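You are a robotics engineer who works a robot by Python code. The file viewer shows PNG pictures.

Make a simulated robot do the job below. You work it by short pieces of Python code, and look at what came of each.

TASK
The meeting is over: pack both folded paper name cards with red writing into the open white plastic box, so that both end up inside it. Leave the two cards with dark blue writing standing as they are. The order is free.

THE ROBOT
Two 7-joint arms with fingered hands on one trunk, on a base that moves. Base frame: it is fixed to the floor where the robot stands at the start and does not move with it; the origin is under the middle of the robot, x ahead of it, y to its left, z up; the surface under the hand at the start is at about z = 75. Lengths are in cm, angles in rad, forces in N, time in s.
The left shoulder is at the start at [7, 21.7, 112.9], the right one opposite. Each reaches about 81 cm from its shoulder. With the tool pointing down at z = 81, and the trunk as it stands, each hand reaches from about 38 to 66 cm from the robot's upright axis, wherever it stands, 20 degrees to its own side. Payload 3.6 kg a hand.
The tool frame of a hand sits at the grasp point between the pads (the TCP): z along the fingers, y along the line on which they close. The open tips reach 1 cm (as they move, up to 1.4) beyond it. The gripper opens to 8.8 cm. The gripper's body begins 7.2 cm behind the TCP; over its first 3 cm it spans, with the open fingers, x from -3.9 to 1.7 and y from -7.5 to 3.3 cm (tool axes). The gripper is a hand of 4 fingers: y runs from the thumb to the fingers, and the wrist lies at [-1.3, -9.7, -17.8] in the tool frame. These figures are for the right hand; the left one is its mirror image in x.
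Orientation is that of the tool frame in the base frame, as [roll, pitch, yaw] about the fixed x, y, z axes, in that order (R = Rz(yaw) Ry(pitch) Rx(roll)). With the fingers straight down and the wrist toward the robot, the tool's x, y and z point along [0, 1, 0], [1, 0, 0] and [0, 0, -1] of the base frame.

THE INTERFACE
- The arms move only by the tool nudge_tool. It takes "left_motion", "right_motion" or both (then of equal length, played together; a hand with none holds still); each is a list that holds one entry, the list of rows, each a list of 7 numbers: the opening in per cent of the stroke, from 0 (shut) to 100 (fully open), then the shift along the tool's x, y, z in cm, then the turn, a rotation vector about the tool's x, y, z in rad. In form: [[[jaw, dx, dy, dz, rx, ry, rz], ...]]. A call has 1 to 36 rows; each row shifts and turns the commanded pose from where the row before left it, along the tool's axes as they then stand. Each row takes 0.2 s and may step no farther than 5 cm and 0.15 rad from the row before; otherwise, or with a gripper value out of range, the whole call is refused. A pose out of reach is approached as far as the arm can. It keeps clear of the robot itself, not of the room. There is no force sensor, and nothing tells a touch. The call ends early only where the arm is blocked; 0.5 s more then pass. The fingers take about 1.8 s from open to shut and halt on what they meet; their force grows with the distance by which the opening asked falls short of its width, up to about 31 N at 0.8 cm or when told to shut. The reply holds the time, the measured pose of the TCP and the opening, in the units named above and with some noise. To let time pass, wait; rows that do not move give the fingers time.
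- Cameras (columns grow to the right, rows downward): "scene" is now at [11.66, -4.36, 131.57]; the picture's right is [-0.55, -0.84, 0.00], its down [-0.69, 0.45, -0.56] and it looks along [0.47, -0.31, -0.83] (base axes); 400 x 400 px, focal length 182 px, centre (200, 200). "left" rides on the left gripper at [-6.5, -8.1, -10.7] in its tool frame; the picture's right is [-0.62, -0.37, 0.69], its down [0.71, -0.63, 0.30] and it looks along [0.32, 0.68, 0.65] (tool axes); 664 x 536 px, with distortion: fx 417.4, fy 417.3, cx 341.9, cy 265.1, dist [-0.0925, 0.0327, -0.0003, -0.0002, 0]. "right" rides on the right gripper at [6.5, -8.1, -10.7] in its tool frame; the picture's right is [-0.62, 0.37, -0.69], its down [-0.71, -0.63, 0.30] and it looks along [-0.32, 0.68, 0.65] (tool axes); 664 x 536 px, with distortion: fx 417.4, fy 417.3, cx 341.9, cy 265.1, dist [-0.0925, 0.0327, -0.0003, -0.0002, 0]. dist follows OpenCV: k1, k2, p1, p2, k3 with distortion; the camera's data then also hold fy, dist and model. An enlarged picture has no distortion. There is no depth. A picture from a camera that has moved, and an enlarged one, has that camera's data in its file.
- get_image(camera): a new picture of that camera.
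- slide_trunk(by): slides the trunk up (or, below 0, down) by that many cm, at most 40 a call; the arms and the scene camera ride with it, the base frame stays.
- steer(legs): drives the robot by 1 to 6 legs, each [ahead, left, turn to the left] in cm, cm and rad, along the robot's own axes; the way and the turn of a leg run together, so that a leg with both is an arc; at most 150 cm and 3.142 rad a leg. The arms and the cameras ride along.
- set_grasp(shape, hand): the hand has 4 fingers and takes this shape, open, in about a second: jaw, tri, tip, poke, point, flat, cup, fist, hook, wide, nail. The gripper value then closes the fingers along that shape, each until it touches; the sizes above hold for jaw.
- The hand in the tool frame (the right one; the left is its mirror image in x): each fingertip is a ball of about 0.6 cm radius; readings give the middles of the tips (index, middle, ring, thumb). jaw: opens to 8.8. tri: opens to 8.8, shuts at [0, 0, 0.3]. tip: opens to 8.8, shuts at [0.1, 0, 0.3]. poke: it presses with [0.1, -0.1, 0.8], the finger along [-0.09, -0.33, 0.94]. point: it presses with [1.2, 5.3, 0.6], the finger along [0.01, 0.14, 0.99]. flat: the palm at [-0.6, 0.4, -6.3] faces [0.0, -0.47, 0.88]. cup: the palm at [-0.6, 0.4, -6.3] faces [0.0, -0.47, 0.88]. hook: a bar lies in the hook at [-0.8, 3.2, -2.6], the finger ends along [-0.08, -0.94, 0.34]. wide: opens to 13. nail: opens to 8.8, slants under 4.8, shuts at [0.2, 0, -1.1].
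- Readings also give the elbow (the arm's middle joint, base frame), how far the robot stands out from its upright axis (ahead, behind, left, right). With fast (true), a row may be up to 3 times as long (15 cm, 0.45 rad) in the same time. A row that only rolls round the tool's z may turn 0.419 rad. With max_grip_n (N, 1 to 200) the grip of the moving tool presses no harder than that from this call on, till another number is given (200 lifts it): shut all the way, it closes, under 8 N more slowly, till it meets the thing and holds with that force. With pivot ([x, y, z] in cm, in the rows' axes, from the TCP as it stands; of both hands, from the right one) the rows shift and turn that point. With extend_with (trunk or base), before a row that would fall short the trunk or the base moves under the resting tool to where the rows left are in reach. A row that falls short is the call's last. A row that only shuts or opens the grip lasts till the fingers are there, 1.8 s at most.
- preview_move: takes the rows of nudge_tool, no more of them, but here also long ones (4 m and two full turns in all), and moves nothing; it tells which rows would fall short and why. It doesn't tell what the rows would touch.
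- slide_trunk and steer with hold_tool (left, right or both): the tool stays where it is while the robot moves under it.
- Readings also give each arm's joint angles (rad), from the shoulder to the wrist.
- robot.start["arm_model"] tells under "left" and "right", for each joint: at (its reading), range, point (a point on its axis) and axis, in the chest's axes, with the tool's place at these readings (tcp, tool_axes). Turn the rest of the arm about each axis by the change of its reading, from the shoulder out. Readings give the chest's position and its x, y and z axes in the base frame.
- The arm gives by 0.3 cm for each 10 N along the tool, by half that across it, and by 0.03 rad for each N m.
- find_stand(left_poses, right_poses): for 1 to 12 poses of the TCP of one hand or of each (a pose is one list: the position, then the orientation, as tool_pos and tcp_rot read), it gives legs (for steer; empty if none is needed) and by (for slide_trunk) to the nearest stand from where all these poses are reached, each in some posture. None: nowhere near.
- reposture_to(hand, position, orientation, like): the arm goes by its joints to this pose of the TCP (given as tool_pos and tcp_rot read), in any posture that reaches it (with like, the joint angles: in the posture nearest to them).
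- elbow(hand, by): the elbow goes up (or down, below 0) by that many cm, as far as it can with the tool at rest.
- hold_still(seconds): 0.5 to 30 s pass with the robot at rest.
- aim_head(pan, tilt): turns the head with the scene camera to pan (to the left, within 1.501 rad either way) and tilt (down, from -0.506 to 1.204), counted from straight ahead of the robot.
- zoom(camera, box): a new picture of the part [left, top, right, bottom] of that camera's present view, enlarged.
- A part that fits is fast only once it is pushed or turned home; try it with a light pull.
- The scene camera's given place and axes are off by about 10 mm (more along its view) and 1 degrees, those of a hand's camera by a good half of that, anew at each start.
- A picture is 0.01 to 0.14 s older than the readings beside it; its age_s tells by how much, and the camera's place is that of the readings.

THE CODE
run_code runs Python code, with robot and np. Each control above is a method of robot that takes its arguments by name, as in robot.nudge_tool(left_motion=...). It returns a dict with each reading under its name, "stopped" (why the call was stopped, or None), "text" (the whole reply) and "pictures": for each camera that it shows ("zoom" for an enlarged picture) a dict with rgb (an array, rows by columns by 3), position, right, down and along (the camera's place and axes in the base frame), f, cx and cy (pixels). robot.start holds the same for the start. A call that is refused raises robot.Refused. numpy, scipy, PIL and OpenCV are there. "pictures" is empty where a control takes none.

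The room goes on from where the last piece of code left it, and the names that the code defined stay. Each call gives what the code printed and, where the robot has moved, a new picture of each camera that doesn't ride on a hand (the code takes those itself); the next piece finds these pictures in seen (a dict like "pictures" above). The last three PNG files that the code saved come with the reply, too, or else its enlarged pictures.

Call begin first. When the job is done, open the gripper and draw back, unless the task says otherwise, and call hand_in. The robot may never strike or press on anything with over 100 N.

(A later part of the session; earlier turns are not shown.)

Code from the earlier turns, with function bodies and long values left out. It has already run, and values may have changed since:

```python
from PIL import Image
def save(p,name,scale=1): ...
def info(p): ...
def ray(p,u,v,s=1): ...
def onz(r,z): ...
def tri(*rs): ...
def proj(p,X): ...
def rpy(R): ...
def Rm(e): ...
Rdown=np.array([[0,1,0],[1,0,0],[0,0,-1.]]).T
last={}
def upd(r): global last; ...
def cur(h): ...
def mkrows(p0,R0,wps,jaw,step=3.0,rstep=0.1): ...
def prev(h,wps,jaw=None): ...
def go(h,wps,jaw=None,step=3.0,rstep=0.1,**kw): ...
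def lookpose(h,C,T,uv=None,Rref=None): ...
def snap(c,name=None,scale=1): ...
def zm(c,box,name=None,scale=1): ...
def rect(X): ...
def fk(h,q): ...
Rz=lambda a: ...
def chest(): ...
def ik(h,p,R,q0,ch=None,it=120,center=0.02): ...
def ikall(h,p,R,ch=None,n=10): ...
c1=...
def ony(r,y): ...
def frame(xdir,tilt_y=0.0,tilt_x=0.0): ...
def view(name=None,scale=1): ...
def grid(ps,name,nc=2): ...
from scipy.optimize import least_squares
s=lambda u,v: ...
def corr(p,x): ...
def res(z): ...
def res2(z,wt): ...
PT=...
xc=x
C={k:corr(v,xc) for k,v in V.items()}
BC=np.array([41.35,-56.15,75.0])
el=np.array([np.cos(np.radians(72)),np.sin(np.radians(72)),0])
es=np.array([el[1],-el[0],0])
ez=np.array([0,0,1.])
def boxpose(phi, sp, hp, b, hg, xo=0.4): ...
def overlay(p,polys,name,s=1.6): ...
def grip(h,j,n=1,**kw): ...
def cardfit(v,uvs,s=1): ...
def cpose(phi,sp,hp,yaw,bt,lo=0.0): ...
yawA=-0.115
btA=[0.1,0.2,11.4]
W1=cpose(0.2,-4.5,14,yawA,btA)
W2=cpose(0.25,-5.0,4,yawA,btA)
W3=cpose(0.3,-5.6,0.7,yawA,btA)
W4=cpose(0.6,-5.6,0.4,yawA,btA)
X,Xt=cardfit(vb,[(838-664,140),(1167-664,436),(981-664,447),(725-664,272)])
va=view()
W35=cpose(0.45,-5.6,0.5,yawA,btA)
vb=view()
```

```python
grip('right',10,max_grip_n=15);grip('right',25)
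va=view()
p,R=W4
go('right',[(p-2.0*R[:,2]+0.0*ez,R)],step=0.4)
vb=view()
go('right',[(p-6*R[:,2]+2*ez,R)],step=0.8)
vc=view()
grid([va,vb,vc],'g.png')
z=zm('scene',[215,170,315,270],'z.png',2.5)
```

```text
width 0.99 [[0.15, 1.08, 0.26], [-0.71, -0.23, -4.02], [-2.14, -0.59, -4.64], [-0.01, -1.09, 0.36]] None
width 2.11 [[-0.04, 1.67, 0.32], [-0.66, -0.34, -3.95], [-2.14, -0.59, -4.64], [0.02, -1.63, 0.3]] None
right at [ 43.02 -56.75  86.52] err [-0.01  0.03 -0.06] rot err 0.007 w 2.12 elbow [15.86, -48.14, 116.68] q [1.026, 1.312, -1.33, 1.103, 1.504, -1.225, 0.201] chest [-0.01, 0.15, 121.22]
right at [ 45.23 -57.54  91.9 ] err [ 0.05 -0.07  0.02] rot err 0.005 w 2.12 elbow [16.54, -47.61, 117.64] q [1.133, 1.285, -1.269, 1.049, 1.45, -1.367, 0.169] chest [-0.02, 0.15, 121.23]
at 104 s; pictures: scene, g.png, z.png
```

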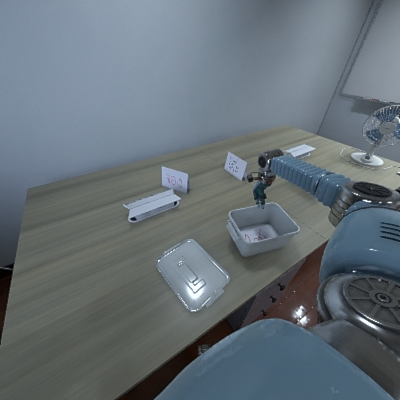

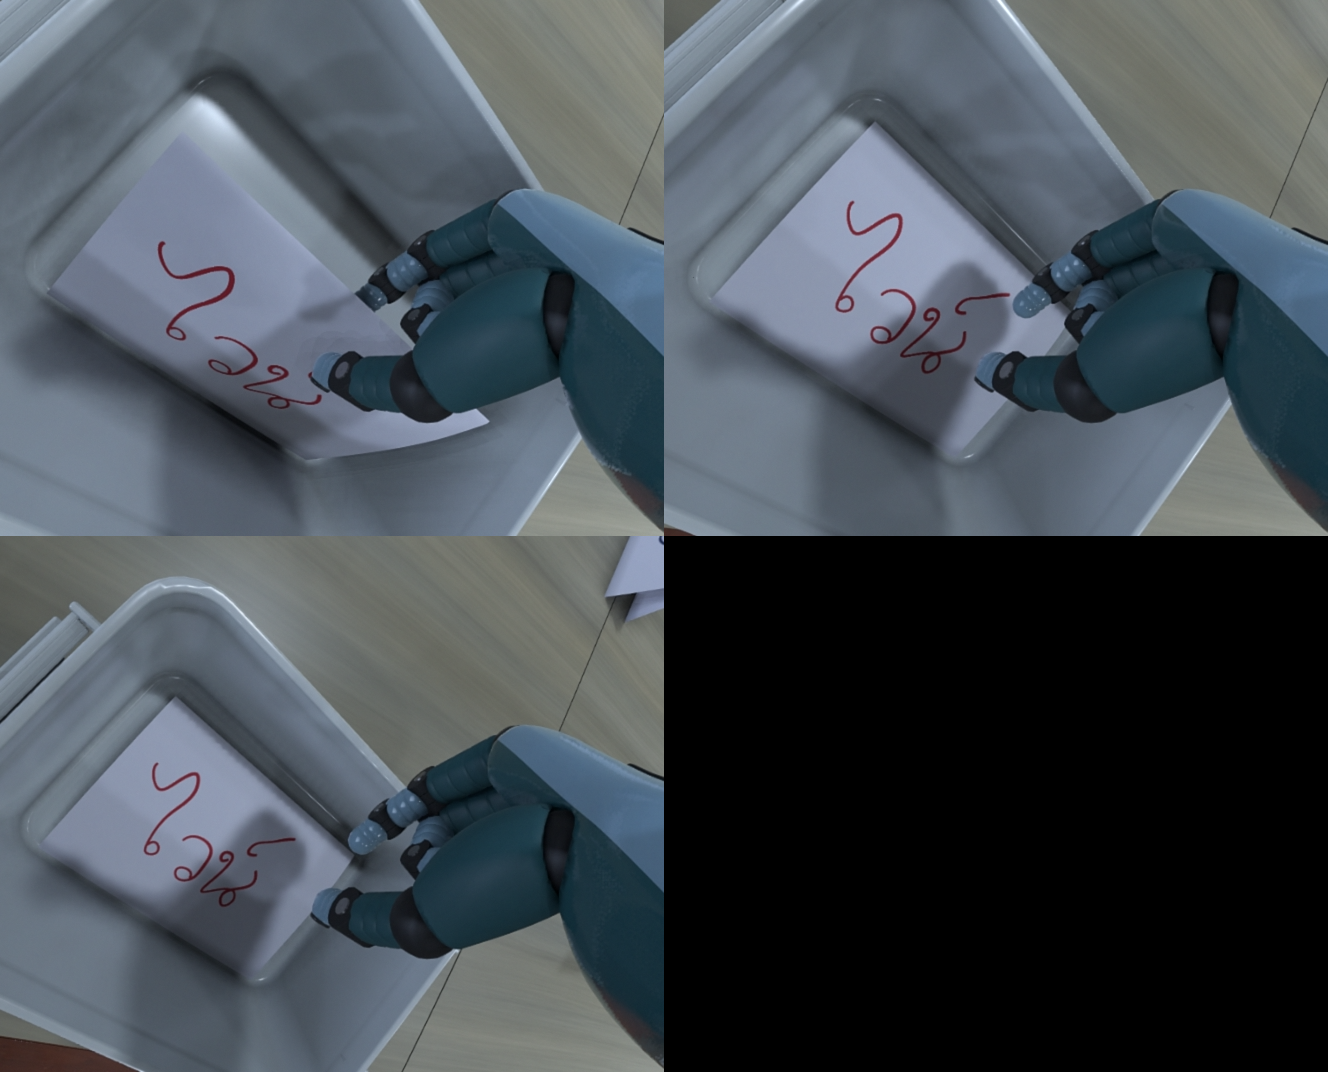

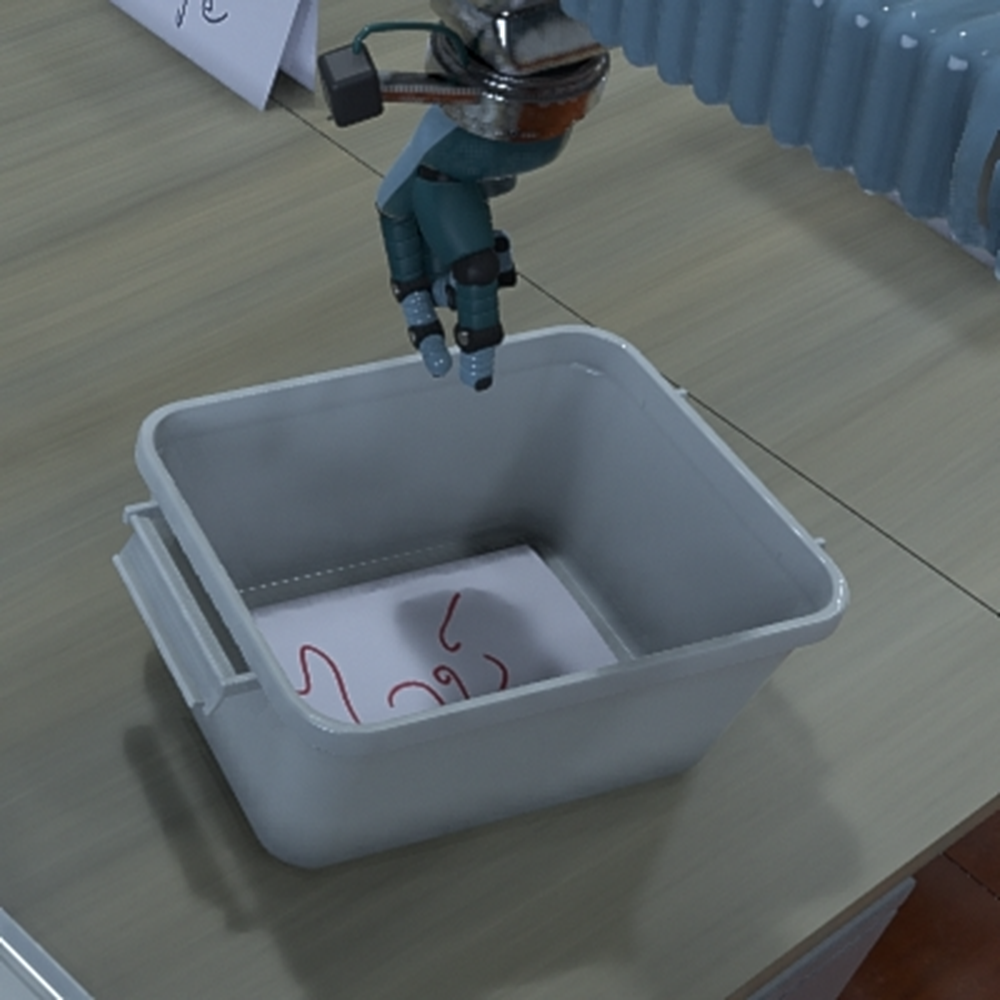

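```python
go('right',[([42,-54,104],frame(el))],step=2)
for pos,a in [([20,-40,100],1.6),([18,-44,99],1.5),([22,-42,100],1.4)]:
    P3=(pos,Rz(a)@Rdown)
    t=prev('right',[P3]);print(t)
    if 'every row' in t:
        go('right',[P3]);c2=view('c2.png',1.6);break
```

```text
right at [ 42.05 -53.97 103.97] err [ 0.05  0.03 -0.03] rot err 0.010 w 2.12 elbow [0.22, -48.57, 124.65] q [1.196, 1.948, -1.281, 1.913, 1.44, -0.853, 0.403] chest [0.03, 0.02, 121.07]
every row is in reach
right fingertips at the last pose, as now bent (base frame): [[19.9, -38.4, 99.7], [20.7, -40.3, 103.9], [22.1, -40.6, 104.7], [20.0, -41.8, 99.7]]
right at [ 19.89 -40.03  99.9 ] err [-0.11 -0.03 -0.1 ] rot err 0.004 w 2.12 elbow [-10.01, -43.66, 122.21] q [1.468, 2.33, -1.623, 2.236, 2.19, -1.536, -1.758] chest [0.0, -0.02, 120.8]
at 111 s; pictures: scene, c2.png
```

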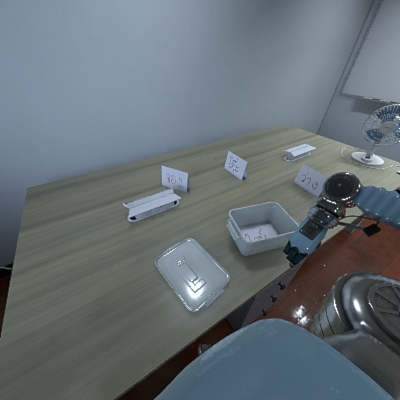

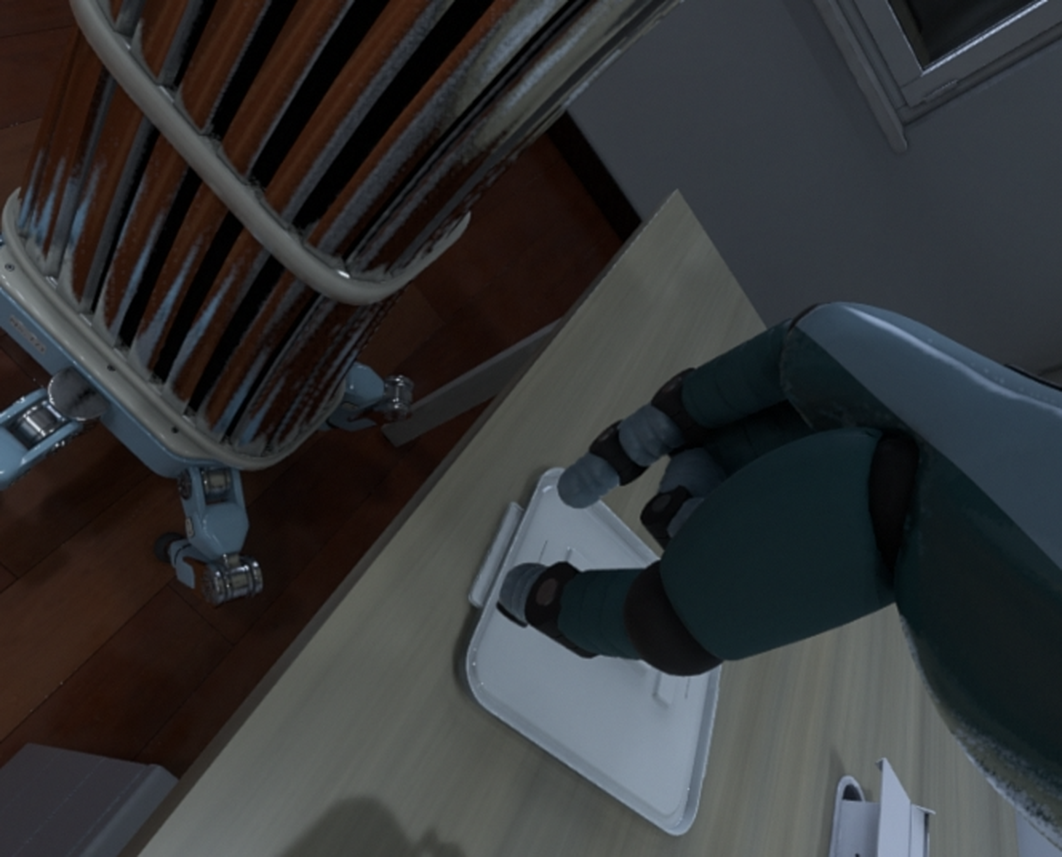

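```python
k1=corr(c1,xc);k2=corr(c2,xc)
def T(a,b): return tri(ray(k1,*a,1.6),ray(k2,*b,1.6))
print('screw1',T((172,354),(175,429)),'screw0',T((104,265),(9,266)))
print('hip mid',T((140,375),(75,395)))
print('kneeRF',T((257,545),(234,577)),'kneeLF',T((412,405),(399,398)))
print('drawer bottom corner',T((66,672),(28,744)), onz(ray(k2,28,744,1.6),0))
print('drawer side pts', [ony(ray(k2,*uv,1.6),-43) for uv in [(160,765),(180,779)]])
print('leg foot',onz(ray(k2,395,447,1.6),0),onz(ray(k2,380,428,1.6),0))
ring1=[(190,75),(215,125),(270,200),(325,272),(360,300),(390,308),(430,292),(478,255)]
ring2=[(80,20),(120,75),(190,160),(260,235),(310,283),(350,302),(385,298),(440,255),(468,222)]
for zz in (64,66,68,70,72):
    print(zz);print(np.array([onz(ray(k1,*uv,1.6),zz)[:2] for uv in ring1]).T);print(np.array([onz(ray(k2,*uv,1.6),zz)[:2] for uv in ring2]).T)
print([onz(ray(k2,*uv,1.6),75) for uv in [(677,190),(500,400),(300,665),(140,856)]])
go('right',[([45,-42,106],frame(el))],step=3)
```

```text
screw1 (array([ 11.39, -43.19,  91.22]), [2.04, 2.04]) screw0 (array([-12.65, -16.32,  35.56]), [0.03, 0.03])
hip mid (array([ -0.42, -17.33,  25.59]), [0.04, 0.04])
kneeRF (array([ 28.2 , -18.82,  21.56]), [0.13, 0.13]) kneeLF (array([26.76, 13.78, 30.56]), [0.03, 0.03])
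drawer bottom corner (array([ 25.82, -44.57,   5.69]), [0.03, 0.03]) [ 26.55 -44.28   0.  ]
drawer side pts [array([ 28.93, -43.  ,  48.9 ]), array([ 30.8 , -43.  ,  49.24])]
leg foot [38.14 28.84  0.  ] [33.3  29.33  0.  ]
64
[[-17.43 -11.84  -2.87   6.12  10.46  12.91  13.93  13.46]
 [-10.93 -12.23 -12.34 -12.23 -10.67  -7.83  -1.08  10.45]]
[[-16.69 -11.98  -4.15   3.45   8.82  12.09  13.78  14.1   13.39]
 [-11.46 -12.11 -12.52 -12.27 -11.69  -9.76  -6.28   3.43  10.48]]
66
[[-16.25 -10.86  -2.21   6.47  10.65  13.01  14.    13.54]
 [-12.68 -13.93 -14.04 -13.93 -12.42  -9.69  -3.18   7.94]]
[[-15.41 -10.9   -3.41   3.86   9.    12.12  13.74  14.05  13.37]
 [-13.11 -13.73 -14.13 -13.89 -13.33 -11.48  -8.16   1.13   7.88]]
68
[[-15.07  -9.88  -1.55   6.81  10.84  13.12  14.07  13.62]
 [-14.42 -15.63 -15.74 -15.64 -14.18 -11.54  -5.28   5.44]]
[[-14.13  -9.83  -2.67   4.27   9.18  12.16  13.7   14.    13.35]
 [-14.76 -15.36 -15.73 -15.5  -14.98 -13.21 -10.03  -1.16   5.29]]
70
[[-13.89  -8.9   -0.88   7.15  11.03  13.22  14.13  13.71]
 [-16.17 -17.34 -17.43 -17.34 -15.94 -13.4   -7.37   2.93]]
[[-12.85  -8.75  -1.93   4.68   9.36  12.2   13.67  13.95  13.33]
 [-16.41 -16.98 -17.34 -17.12 -16.62 -14.93 -11.91  -3.46   2.69]]
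72
[[-12.71  -7.92  -0.22   7.5   11.22  13.32  14.2   13.79]
 [-17.92 -19.04 -19.13 -19.04 -17.7  -15.26  -9.47   0.42]]
[[-11.57  -7.67  -1.19   5.09   9.54  12.24  13.63  13.9   13.31]
 [-18.06 -18.6  -18.94 -18.73 -18.26 -16.66 -13.78  -5.75   0.09]]
[array([27.08, 35.79, 75.  ]), array([ 24.84, -14.48,  75.  ]), array([ 24.64, -38.56,  75.  ]), array([ 23.95, -48.89,  75.  ])]
right at [ 45.07 -41.96 106.12] err [0.07 0.04 0.12] rot err 0.003 w 2.12 elbow [4.61, -49.09, 123.36] q [1.136, 1.789, -1.079, 2.142, 1.236, -1.093, 0.798] chest [-0.07, -0.02, 120.6]
at 116 s; pictures: scene
```

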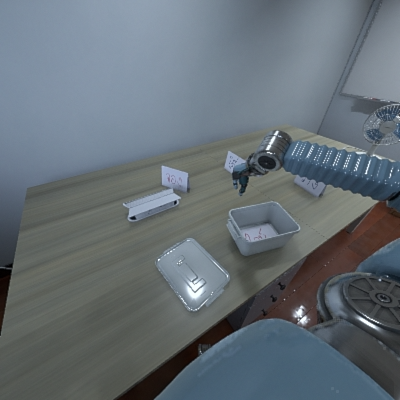

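```python
Bmid=(PT['B_TL']+PT['B_TR'])/2;Bdir=PT['B_TL']-PT['B_TR'];Bdir[2]=0;Bdir/=np.linalg.norm(Bdir);print(Bmid,Bdir)
def Bframe(th,psi): return frame(Bdir,th,-psi)
print(Bframe(0.44,0.2))
for hd,xy in [(1.13,(3,-17)),(1.22,(3,-20))]:
  for cz in (102,106):
    ch=(np.array([xy[0],xy[1],cz]),Rz(hd))
    for th,psi,a in [(0.44,0.2,1.0),(0.44,0.3,0.5),(0.5,0.25,0.5)]:
        p=Bmid-a*Bdir-1.5*ez;R=Bframe(th,psi)
        w=p+R@np.array([-1.3,-9.7,-17.8]);sh=ch[0]+ch[1]@np.array([7,-21.7,0])
        o=ikall('right',p,R,ch,n=5)
        print(hd,cz,th,psi,a,'d=%.1f'%np.linalg.norm(w-sh),[(a[0].round(1).tolist(),float(a[1]),a[2].round(0).tolist()) for a in o[:2]])
```

```text
[ 96.61 -43.82  87.65] [0.88 0.47 0.  ]
[[ 0.76  0.47  0.46]
 [ 0.5  -0.86  0.04]
 [ 0.42  0.2  -0.89]]
1.13 102 0.44 0.2 1.0 d=59.1 [([2.3, 1.2, 2.0, 0.6, 0.0, 0.4, -2.0], 0.55, [53.0, -25.0, 106.0]), ([-0.1, 1.8, -1.1, 0.6, -1.1, 0.5, -1.6], 0.55, [51.0, -30.0, 106.0])]
1.13 102 0.44 0.3 0.5 d=58.7 [([0.3, 1.8, -1.2, 0.7, 1.4, -0.6, 1.8], 0.63, [51.0, -32.0, 106.0]), ([-0.2, 1.9, -1.1, 0.7, -1.4, 0.5, -1.4], 0.63, [51.0, -29.0, 107.0])]
1.13 102 0.5 0.25 0.5 d=58.5 [([0.3, 1.8, -1.2, 0.7, 1.5, -0.5, 1.8], 0.64, [50.0, -32.0, 106.0]), ([-0.2, 1.9, -1.1, 0.7, -1.2, 0.4, -1.4], 0.64, [51.0, -29.0, 107.0])]
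1.13 106 0.44 0.2 1.0 d=59.4 [([0.2, 1.7, -1.2, 0.5, 1.6, -0.5, 1.6], 0.5, [51.0, -31.0, 107.0]), ([-0.2, 1.7, -1.0, 0.5, -1.3, 0.5, -1.6], 0.5, [52.0, -30.0, 108.0])]
1.13 106 0.44 0.3 0.5 d=59.1 [([0.4, 1.7, -1.3, 0.6, 1.3, -0.6, 1.8], 0.57, [51.0, -31.0, 107.0]), ([-0.3, 1.7, -0.9, 0.6, -1.5, 0.5, -1.3], 0.56, [52.0, -30.0, 108.0])]
1.13 106 0.5 0.25 0.5 d=58.9 [([0.4, 1.7, -1.3, 0.6, 1.4, -0.5, 1.8], 0.59, [51.0, -32.0, 108.0]), ([-0.3, 1.8, -1.0, 0.6, -1.3, 0.4, -1.3], 0.59, [52.0, -30.0, 109.0])]
1.22 102 0.44 0.2 1.0 d=58.7 [([-0.1, 1.9, -1.4, 0.7, -0.9, 0.4, -1.6], 0.62, [52.0, -29.0, 108.0]), ([2.4, 1.2, 1.8, 0.7, 0.2, 0.4, -2.1], 0.6, [53.0, -25.0, 107.0])]
1.22 102 0.44 0.3 0.5 d=58.2 [([0.3, 1.9, -1.4, 0.7, 1.6, -0.5, 1.9], 0.68, [51.0, -31.0, 107.0]), ([-0.2, 1.9, -1.3, 0.7, -1.2, 0.4, -1.3], 0.67, [52.0, -28.0, 108.0])]
1.22 102 0.5 0.25 0.5 d=58.1 [([0.3, 1.9, -1.5, 0.7, 1.6, -0.5, 1.8], 0.68, [51.0, -32.0, 108.0]), ([-0.2, 1.9, -1.4, 0.7, -0.9, 0.3, -1.4], 0.65, [52.0, -28.0, 108.0])]
1.22 106 0.44 0.2 1.0 d=59.0 [([0.4, 1.8, -1.5, 0.6, 1.8, -0.5, 1.7], 0.58, [52.0, -31.0, 109.0]), ([2.3, 1.3, 2.0, 0.6, -0.1, 0.3, -1.9], 0.57, [53.0, -26.0, 109.0])]
1.22 106 0.44 0.3 0.5 d=58.6 [([0.3, 1.8, -1.4, 0.7, 1.5, -0.5, 1.9], 0.63, [52.0, -31.0, 109.0]), ([-0.3, 1.8, -1.2, 0.7, -1.3, 0.4, -1.2], 0.63, [52.0, -29.0, 109.0])]
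1.22 106 0.5 0.25 0.5 d=58.5 [([0.3, 1.8, -1.5, 0.7, 1.6, -0.4, 1.9], 0.65, [52.0, -31.0, 109.0]), ([-0.3, 1.8, -1.3, 0.7, -1.1, 0.3, -1.3], 0.65, [52.0, -28.0, 110.0])]
at 116 s; pictures: none, as the robot has not moved
```

```python
go('right',[([42,-45,118],frame(el))],step=3)
a=[]
for pan,tilt in [(1.5,0.5),(-1.5,0.5)]:
    upd(robot.aim_head(pan=pan,tilt=tilt));a.append(snap('scene'))
Image.fromarray(np.hstack([p['rgb'] for p in a])).resize((1400,700),Image.LANCZOS).save('g.png')
upd(robot.aim_head(pan=-0.4,tilt=0.7))
r=upd(robot.steer(legs=[[0,-4,0]]));print(r['text'])
```

```text
right at [ 41.89 -45.12 118.04] err [-0.11 -0.12  0.04] rot err 0.004 w 2.12 elbow [2.8, -49.01, 123.9] q [1.365, 1.824, -0.934, 2.051, 1.477, -1.386, 0.567] chest [0.07, 0.1, 121.17]
time: 126.2
left_tool_pos: [47.81, 21.0, 127.96]
left_tcp_rot: [-3.14, 0.001, 1.57]
left_width: 8.76
left_shape: jaw
left_fingertips: [[-0.49, 4.93, 0.22], [0.91, 5.0, 0.27], [2.36, 4.98, -0.02], [0.05, -5.01, 0.09]]
left_joint angles: [2.115, 1.148, -1.426, 1.892, -1.593, 1.634, -2.402]
left_elbow: [18.82, 41.7, 128.58]
right_tool_pos: [41.83, -48.97, 118.02]
right_tcp_rot: [3.14, 0.003, 1.259]
right_width: 2.12
right_shape: tip
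right_fingertips: [[-0.04, 1.67, 0.32], [-0.66, -0.34, -3.95], [-2.14, -0.59, -4.64], [0.02, -1.63, 0.3]]
right_joint angles: [1.365, 1.826, -0.934, 2.053, 1.475, -1.386, 0.571]
right_elbow: [2.72, -53.3, 123.5]
trunk travel left (down, up): [-70.1, 23.9]
robot x, y, heading: [0.08, -4.1, -0.003]
stands out: [54.2, 32.4, 52.8, 55.4]
chest position: [0.03, -4.01, 121.1]
chest axes: [[1.0, 0.0003, 0.0003], [-0.0003, 1.0, -0.001], [-0.0003, 0.001, 1.0]]
head pan, tilt: [-0.401, 0.698]
at 126 s; pictures: scene, g.png
```

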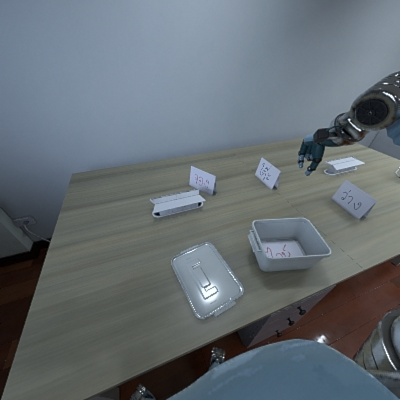

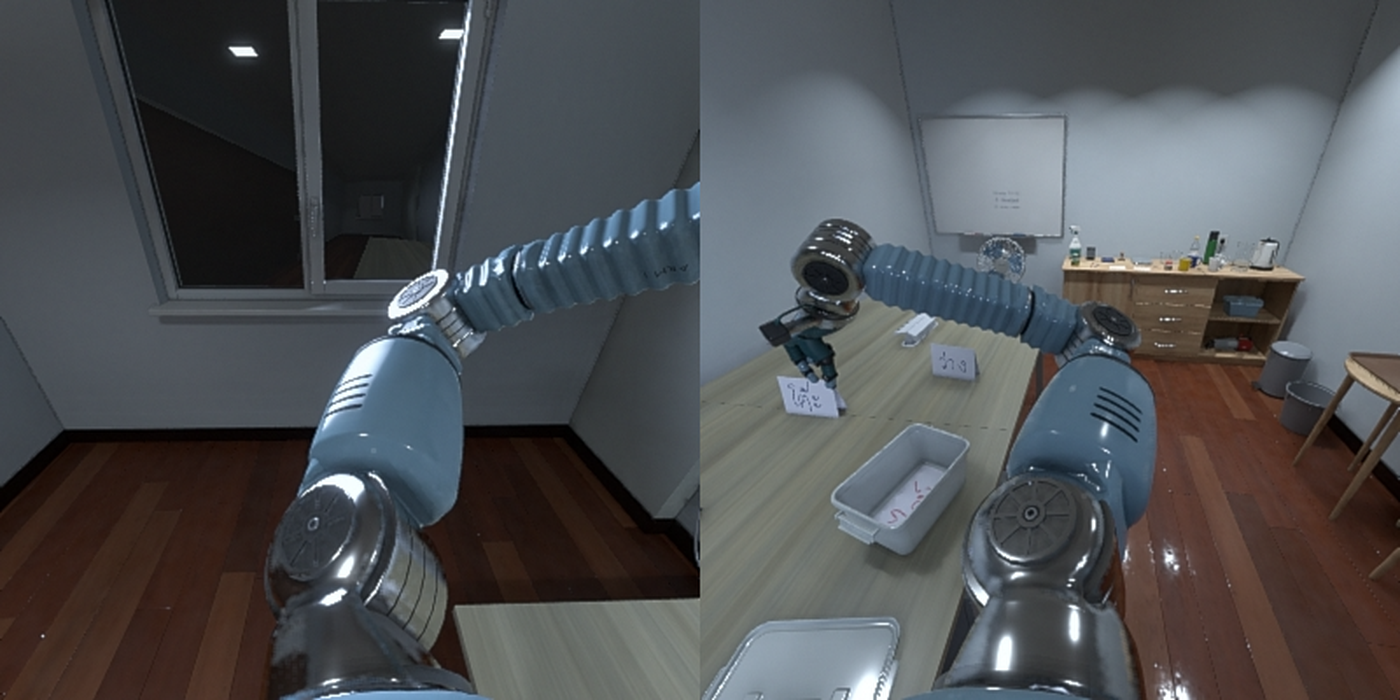

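```python
r=upd(robot.steer(legs=[[0,0,0.6]]));print(r['stopped'],r['robot x, y, heading'])
if not r['stopped']:
    r=upd(robot.steer(legs=[[0,0,1.22-r['robot x, y, heading'][2]]]));print(r['stopped'],r['robot x, y, heading'])
upd(robot.aim_head(pan=-1.4,tilt=0.75));s4=snap('scene','s.png',2.5)
print(last['right_tool_pos'],last['stands out'])
```

```text
None [0.07, -4.03, 0.594]
None [0.21, -4.05, 1.225]
[56.67, 19.66, 118.06] [54.3, 33.5, 52.6, 55.5]
at 138 s; pictures: scene, s.png
```

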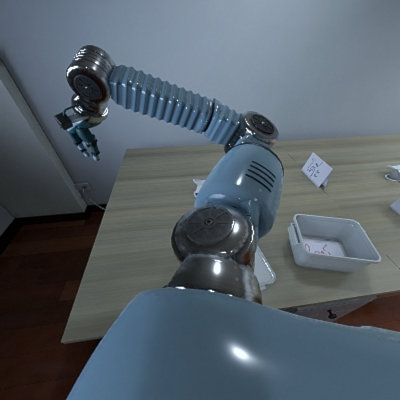

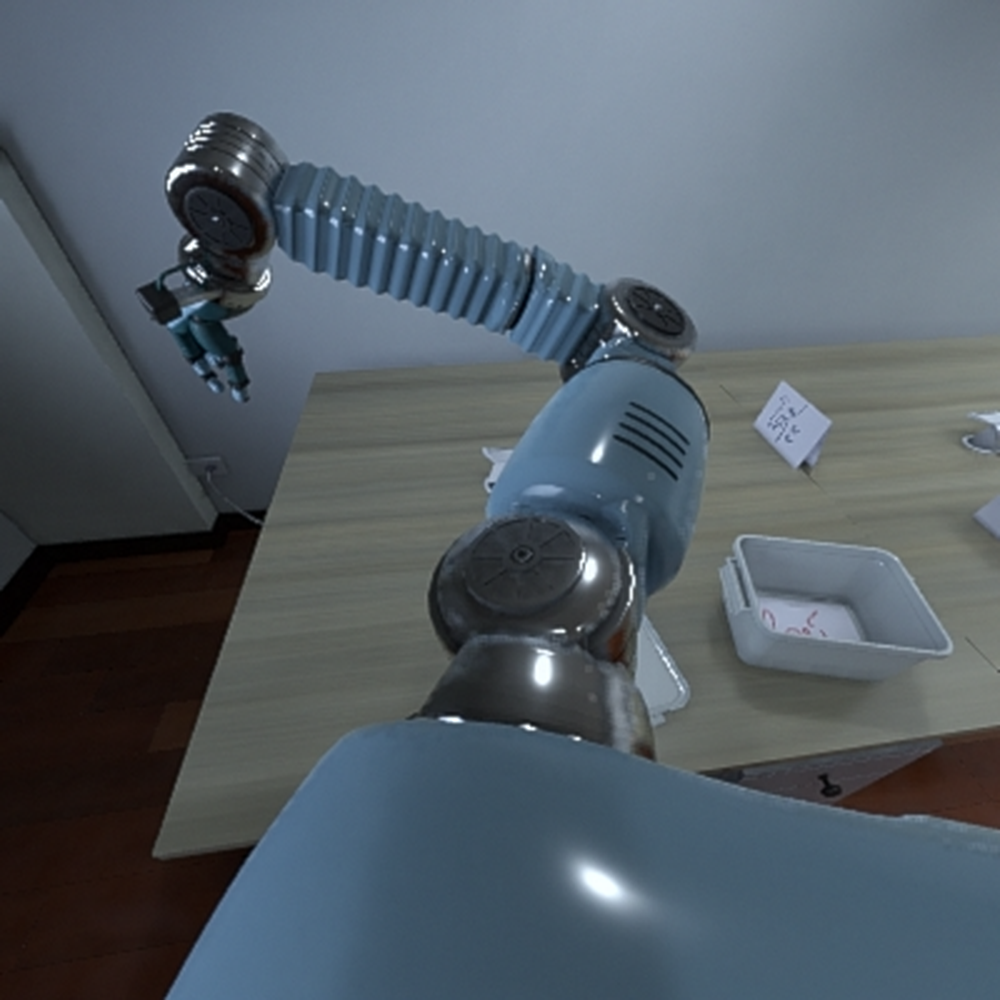

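```python
def stepto(x,y):
    bx,by,h=last['robot x, y, heading'];d=Rz(-h)@np.array([x-bx,y-by,0])
    r=upd(robot.steer(legs=[[float(d[0]),float(d[1]),0]]));print(r['stopped'],r['robot x, y, heading']);return r
r=stepto(1.5,-14)
if not r['stopped']: r=stepto(2.8,-19.5)
print(last['chest position'],last['right_tool_pos'],last['right_elbow'])
r=upd(robot.slide_trunk(by=-12));print(r['stopped'],last['chest position'],last['right_tool_pos'],last['right_elbow'],last['left_tool_pos'])
RB=Bframe(0.46,0.27);gB=Bmid-0.5*Bdir-1.5*ez
print(prev('right',[([78,-30,104],Bframe(0.3,0.1)),(gB+8*ez,RB),(gB,RB)]))
```

```text
None [1.14, -13.96, 1.217]
None [2.91, -19.33, 1.216]
[2.73, -19.52, 121.07] [59.35, 4.27, 118.04] [49.96, -34.1, 123.63]
None [2.82, -19.58, 109.11] [59.39, 4.15, 106.06] [49.81, -33.91, 111.78] [-4.02, 33.86, 115.95]
every row is in reach
right fingertips at the last pose, as now bent (base frame): [[97.2, -45.5, 86.4], [93.6, -44.1, 89.1], [92.0, -44.6, 89.1], [95.6, -42.6, 85.4]]
at 144 s; pictures: scene
```

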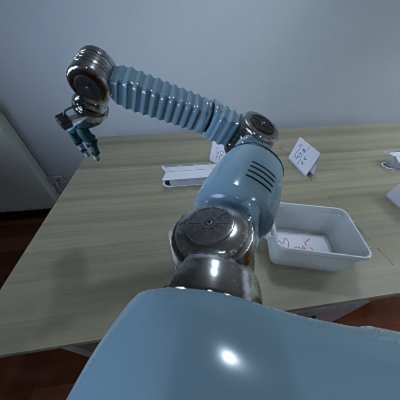

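```python
go('right',[([70,-15,110],Rz(0.5)@Rdown)],jaw=50,step=3)
r=upd(robot.slide_trunk(by=-4))
go('right',[([80,-38,104],Bframe(0.3,0.1))],step=2.5)
w1=view()
go('right',[([88,-48,100],Bframe(0.46,0.1))],step=2)
w2=view()
print(prev('right',[(gB+7*ez,RB),(gB,RB)]))
go('right',[(gB+7*ez,RB)],step=1.5)
w3=view()
for i,w in enumerate((w1,w2,w3)):
    overlay(corr(w,xc),[[PT[n] for n in ('B_TL','B_TR','B_BR','B_BL','B_TL')],[PT['B_TR'],PT['B_bBR']]],f'o{i}.png')
```

```text
right at [ 69.95 -14.9  109.94] err [-0.05  0.1  -0.06] rot err 0.007 w 4.28 elbow [43.26, -42.01, 112.71] q [1.457, 2.21, -0.97, 1.85, 1.541, -1.436, 0.389] chest [2.89, -19.58, 109.37]
right at [ 79.95 -37.99 103.96] err [-0.05  0.01 -0.04] rot err 0.006 w 4.28 elbow [40.42, -43.27, 111.16] q [1.318, 2.344, -1.127, 1.562, 1.005, -1.527, 1.581] chest [2.91, -19.54, 105.29]
right at [ 88.13 -48.08  99.97] err [ 0.13 -0.08 -0.03] rot err 0.006 w 4.28 elbow [43.06, -41.83, 107.86] q [1.445, 2.218, -1.281, 1.065, 0.998, -1.1, 1.363] chest [2.9, -19.55, 105.29]
every row is in reach
right fingertips at the last pose, as now bent (base frame): [[97.5, -46.4, 86.7], [93.5, -44.1, 89.2], [91.9, -44.6, 89.2], [95.0, -41.6, 85.2]]
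right at [ 96.09 -43.84  93.23] err [-0.08  0.22  0.08] rot err 0.003 w 4.28 elbow [49.7, -34.87, 105.9] q [1.449, 1.874, -1.539, 0.702, 0.843, -0.841, 1.562] chest [2.85, -19.5, 105.34]
at 156 s; pictures: scene, o0.png, o1.png, o2.png
```

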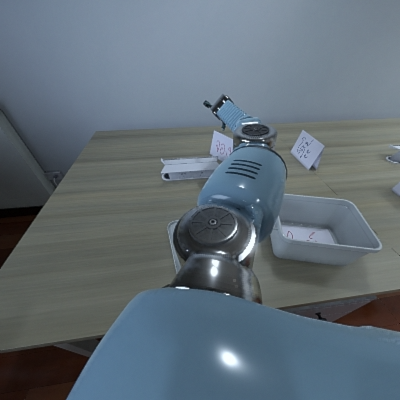

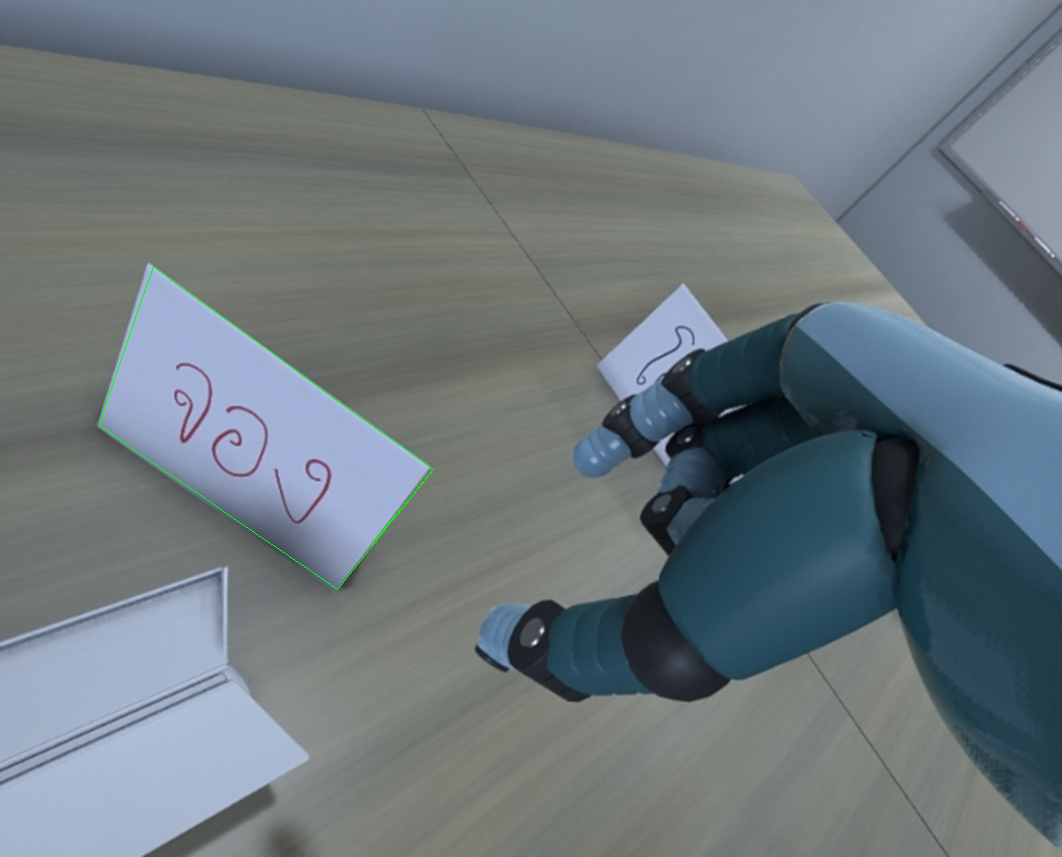

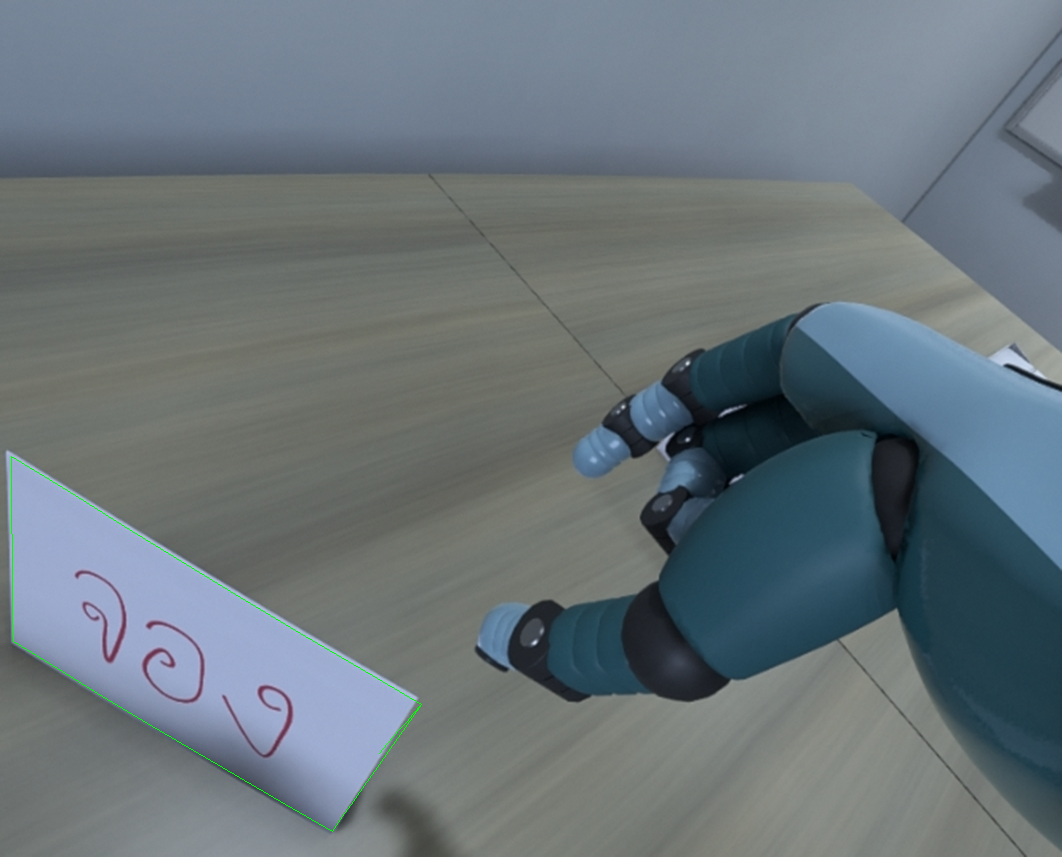

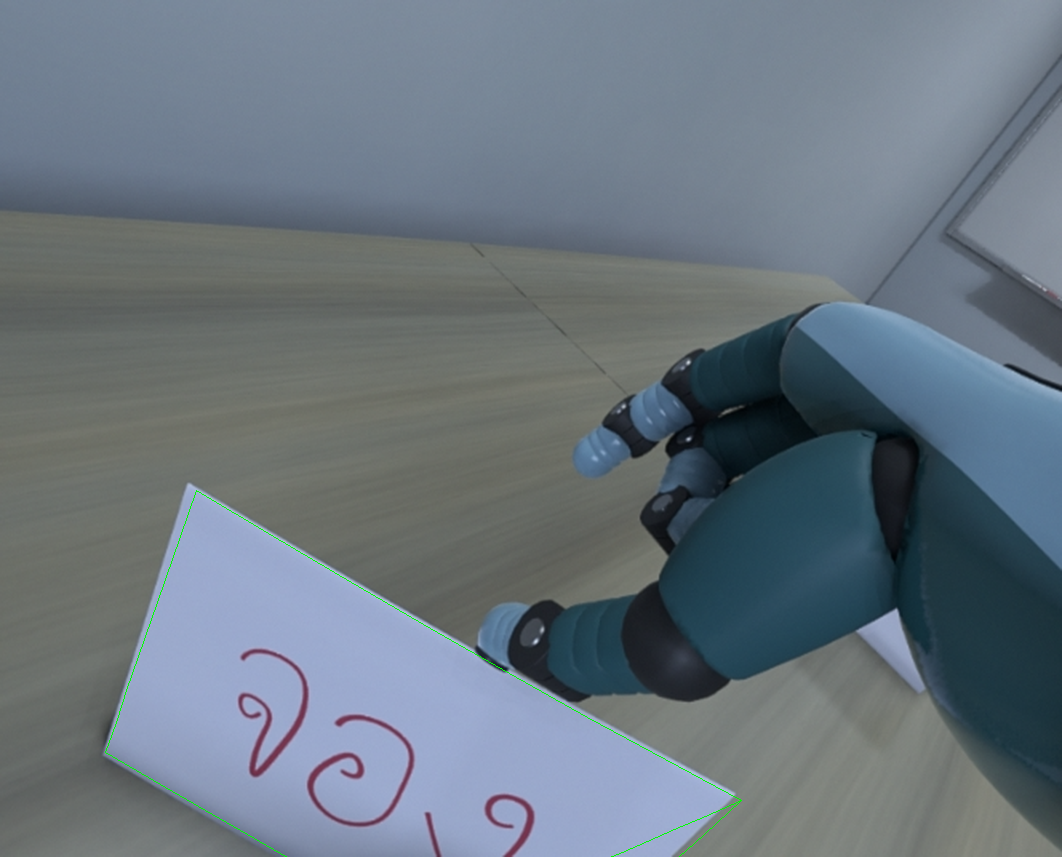

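```python
cs=[corr(w,xc) for w in (w1,w2,w3)]
TL,e1=tri(*[ray(c,*uv,1.6) for c,uv in zip(cs,[(149,263),(7,450),(189,483)])],ray(C['v0'],369,118),ray(C['v1'],436,100))
TR,e2=tri(*[ray(c,*uv,1.6) for c,uv in zip(cs,[(431,467),(417,699),(734,794)])],ray(C['v0'],370,202),ray(C['v1'],436,171))
print(TL,e1,TR,e2,np.linalg.norm(TL-TR))
Bmid=(TL+TR)/2;Bdir=TL-TR;Bdir[2]=0;Bdir/=np.linalg.norm(Bdir)
RB=Bframe(0.44,0.2);gB=Bmid-0.3*Bdir;gB[2]=87.68-1.55;print(gB)
t=prev('right',[(gB+3*ez,RB),(gB,RB)]);print(t)
if 'every' not in t:
    RB=Bframe(0.46,0.27);t=prev('right',[(gB+3*ez,RB),(gB,RB)]);print(t)
if 'every' in t:
    go('right',[(gB+3.5*ez,RB)],step=1.0)
    go('right',[(gB,RB)],step=0.8)
    w4=view();overlay(corr(w4,xc),[[TL,TR,PT['B_BR'],PT['B_BL'],TL]],'o.png')
```

```text
[104.89 -39.54  87.48] [0.01, 0.04, 0.03, 0.07, 0.07] [ 88.93 -48.11  87.54] [0.01, 0.05, 0.04, 0.19, 0.19] 18.116426909562545
[ 96.64 -43.97  86.13]
every row is in reach
right fingertips at the last pose, as now bent (base frame): [[98.1, -46.5, 86.4], [94.2, -44.4, 89.3], [92.6, -44.8, 89.3], [95.5, -41.7, 85.3]]
right at [ 96.7  -44.15  89.51] err [ 0.06 -0.18 -0.12] rot err 0.005 w 4.28 elbow [51.19, -31.59, 104.69] q [1.532, 1.731, -1.73, 0.435, 1.075, -0.756, 1.421] chest [2.82, -19.54, 105.34]
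right at [ 96.58 -44.08  86.21] err [-0.06 -0.11  0.08] rot err 0.005 w 4.28 elbow [51.45, -31.05, 104.13] q [1.56, 1.707, -2.009, 0.421, 1.255, -0.665, 1.497] chest [2.76, -19.58, 105.4]
at 159 s; pictures: scene, o.png
```

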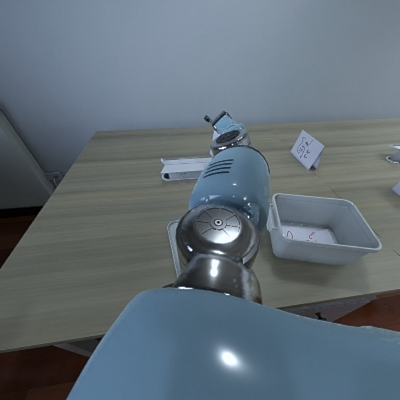

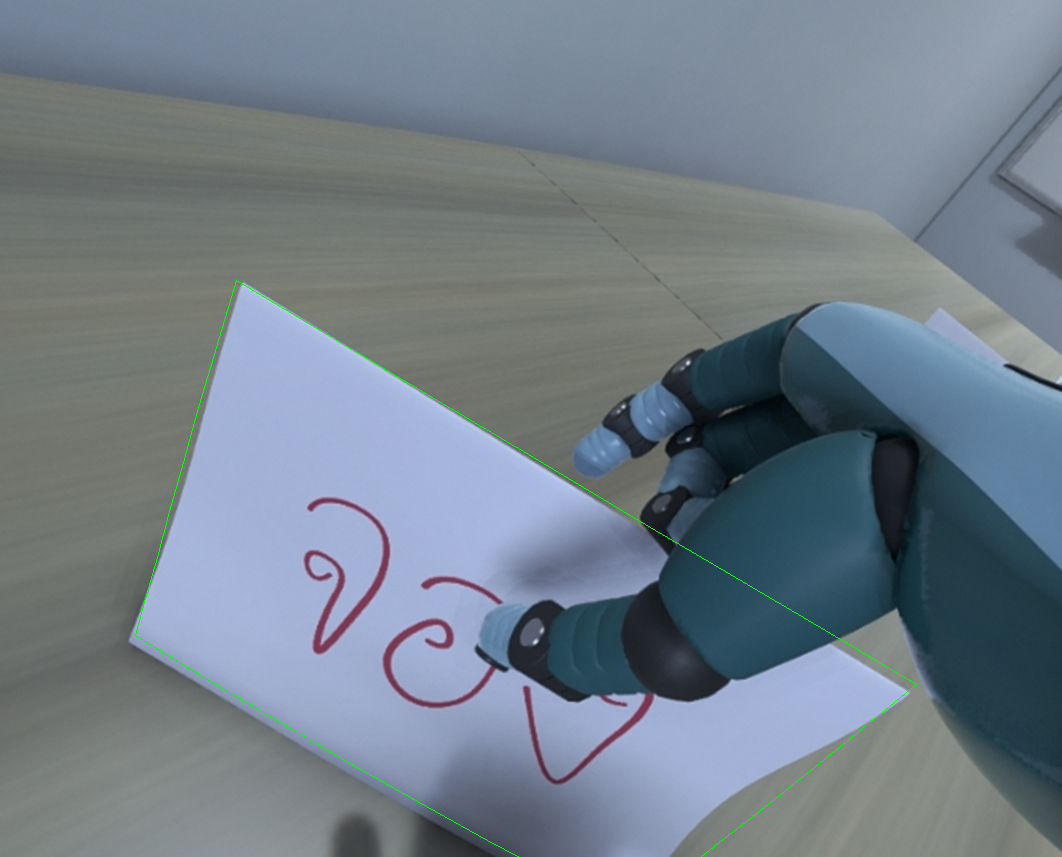

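```python
gB2=gB+0.3*ez
go('right',[(gB2,RB)],step=0.5)
va=view()
grip('right',20,max_grip_n=5)
grip('right',0,n=3,max_grip_n=5)
vb=view()
go('right',[(gB2+2*ez-0.5*Bdir,RB)],step=0.5)
vc=view();print(last['right_fingertips'])
grid([va,vb,vc],'g.png')
```

```text
right at [ 96.56 -43.84  86.38] err [-0.08  0.13 -0.05] rot err 0.005 w 4.28 elbow [51.46, -30.73, 103.82] q [1.567, 1.695, -2.012, 0.4, 1.269, -0.668, 1.482] chest [2.77, -19.56, 105.4]
width 1.88 [[0.06, 1.55, 0.26], [-0.7, -0.34, -3.96], [-2.12, -0.55, -4.61], [0.07, -1.45, 0.2]] None
width 0.0 [[0.23, 0.44, 0.47], [-0.73, -0.3, -4.14], [-2.07, -0.59, -4.8], [0.1, -0.59, 0.45]] None
right at [ 96.31 -44.23  88.54] err [ 0.11 -0.03  0.11] rot err 0.008 w 0.0 elbow [50.53, -32.54, 104.91] q [1.504, 1.777, -1.773, 0.522, 1.072, -0.737, 1.506] chest [2.78, -19.55, 105.4]
[[0.23, 0.44, 0.47], [-0.73, -0.26, -4.8], [-2.14, -0.47, -5.46], [-0.05, -0.58, 0.27]]
at 167 s; pictures: scene, g.png
```

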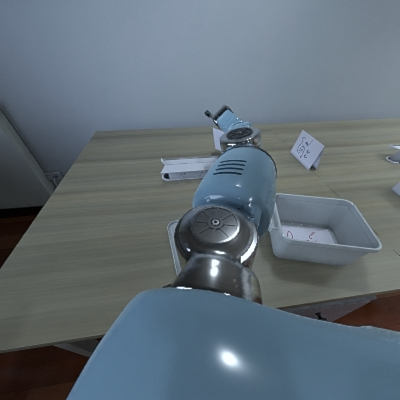

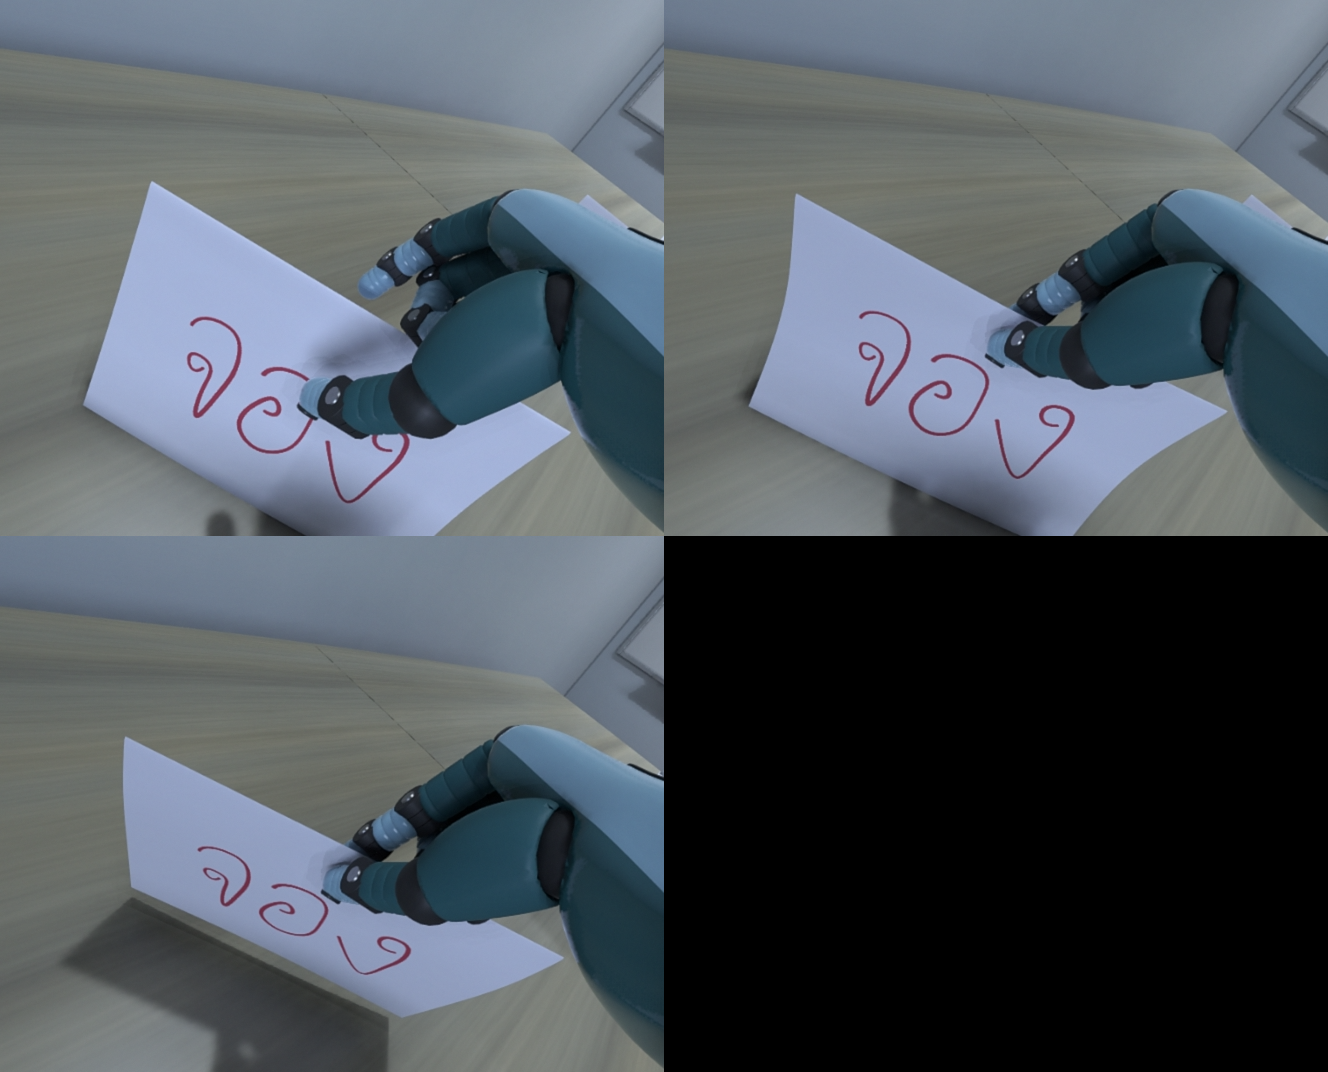

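```python
X,Xt=cardfit(vc,[(125,737-536),(564,958-536),(402,1017-536),(131,887-536)]);print(Xt,X)
W=[([93.5,-45.5,98],Bframe(0.44,0.15)),([84,-46,103],Bframe(0.44,0.0))]
t=prev('right',W);print(t)
go('right',W,step=1.2,rstep=0.04)
vd=view('a.png',1.6)
```

```text
res [ 0.16  0.13 -0.13 -0.07  0.01  0.12 -0.31]
[[  8.94  -1.05   3.02]
 [ -7.33   0.74  -4.38]
 [-12.55   0.88   7.39]
 [  3.72  -0.77  14.73]] [[103.97 -38.72  89.37]
 [ 89.09 -48.77  89.48]
 [ 90.68 -51.08  76.91]
 [105.61 -41.15  76.89]]
every row is in reach
right fingertips at the last pose, as now bent (base frame): [[84.5, -46.2, 102.7], [81.5, -47.0, 107.0], [80.1, -47.6, 107.0], [83.8, -45.3, 102.7]]
right at [ 83.97 -45.82 103.11] err [-0.03  0.18  0.11] rot err 0.006 w 0.0 elbow [41.3, -43.55, 107.48] q [1.491, 2.293, -1.161, 1.232, 1.014, -1.33, 1.361] chest [2.8, -19.55, 105.45]
at 172 s; pictures: scene, a.png
```

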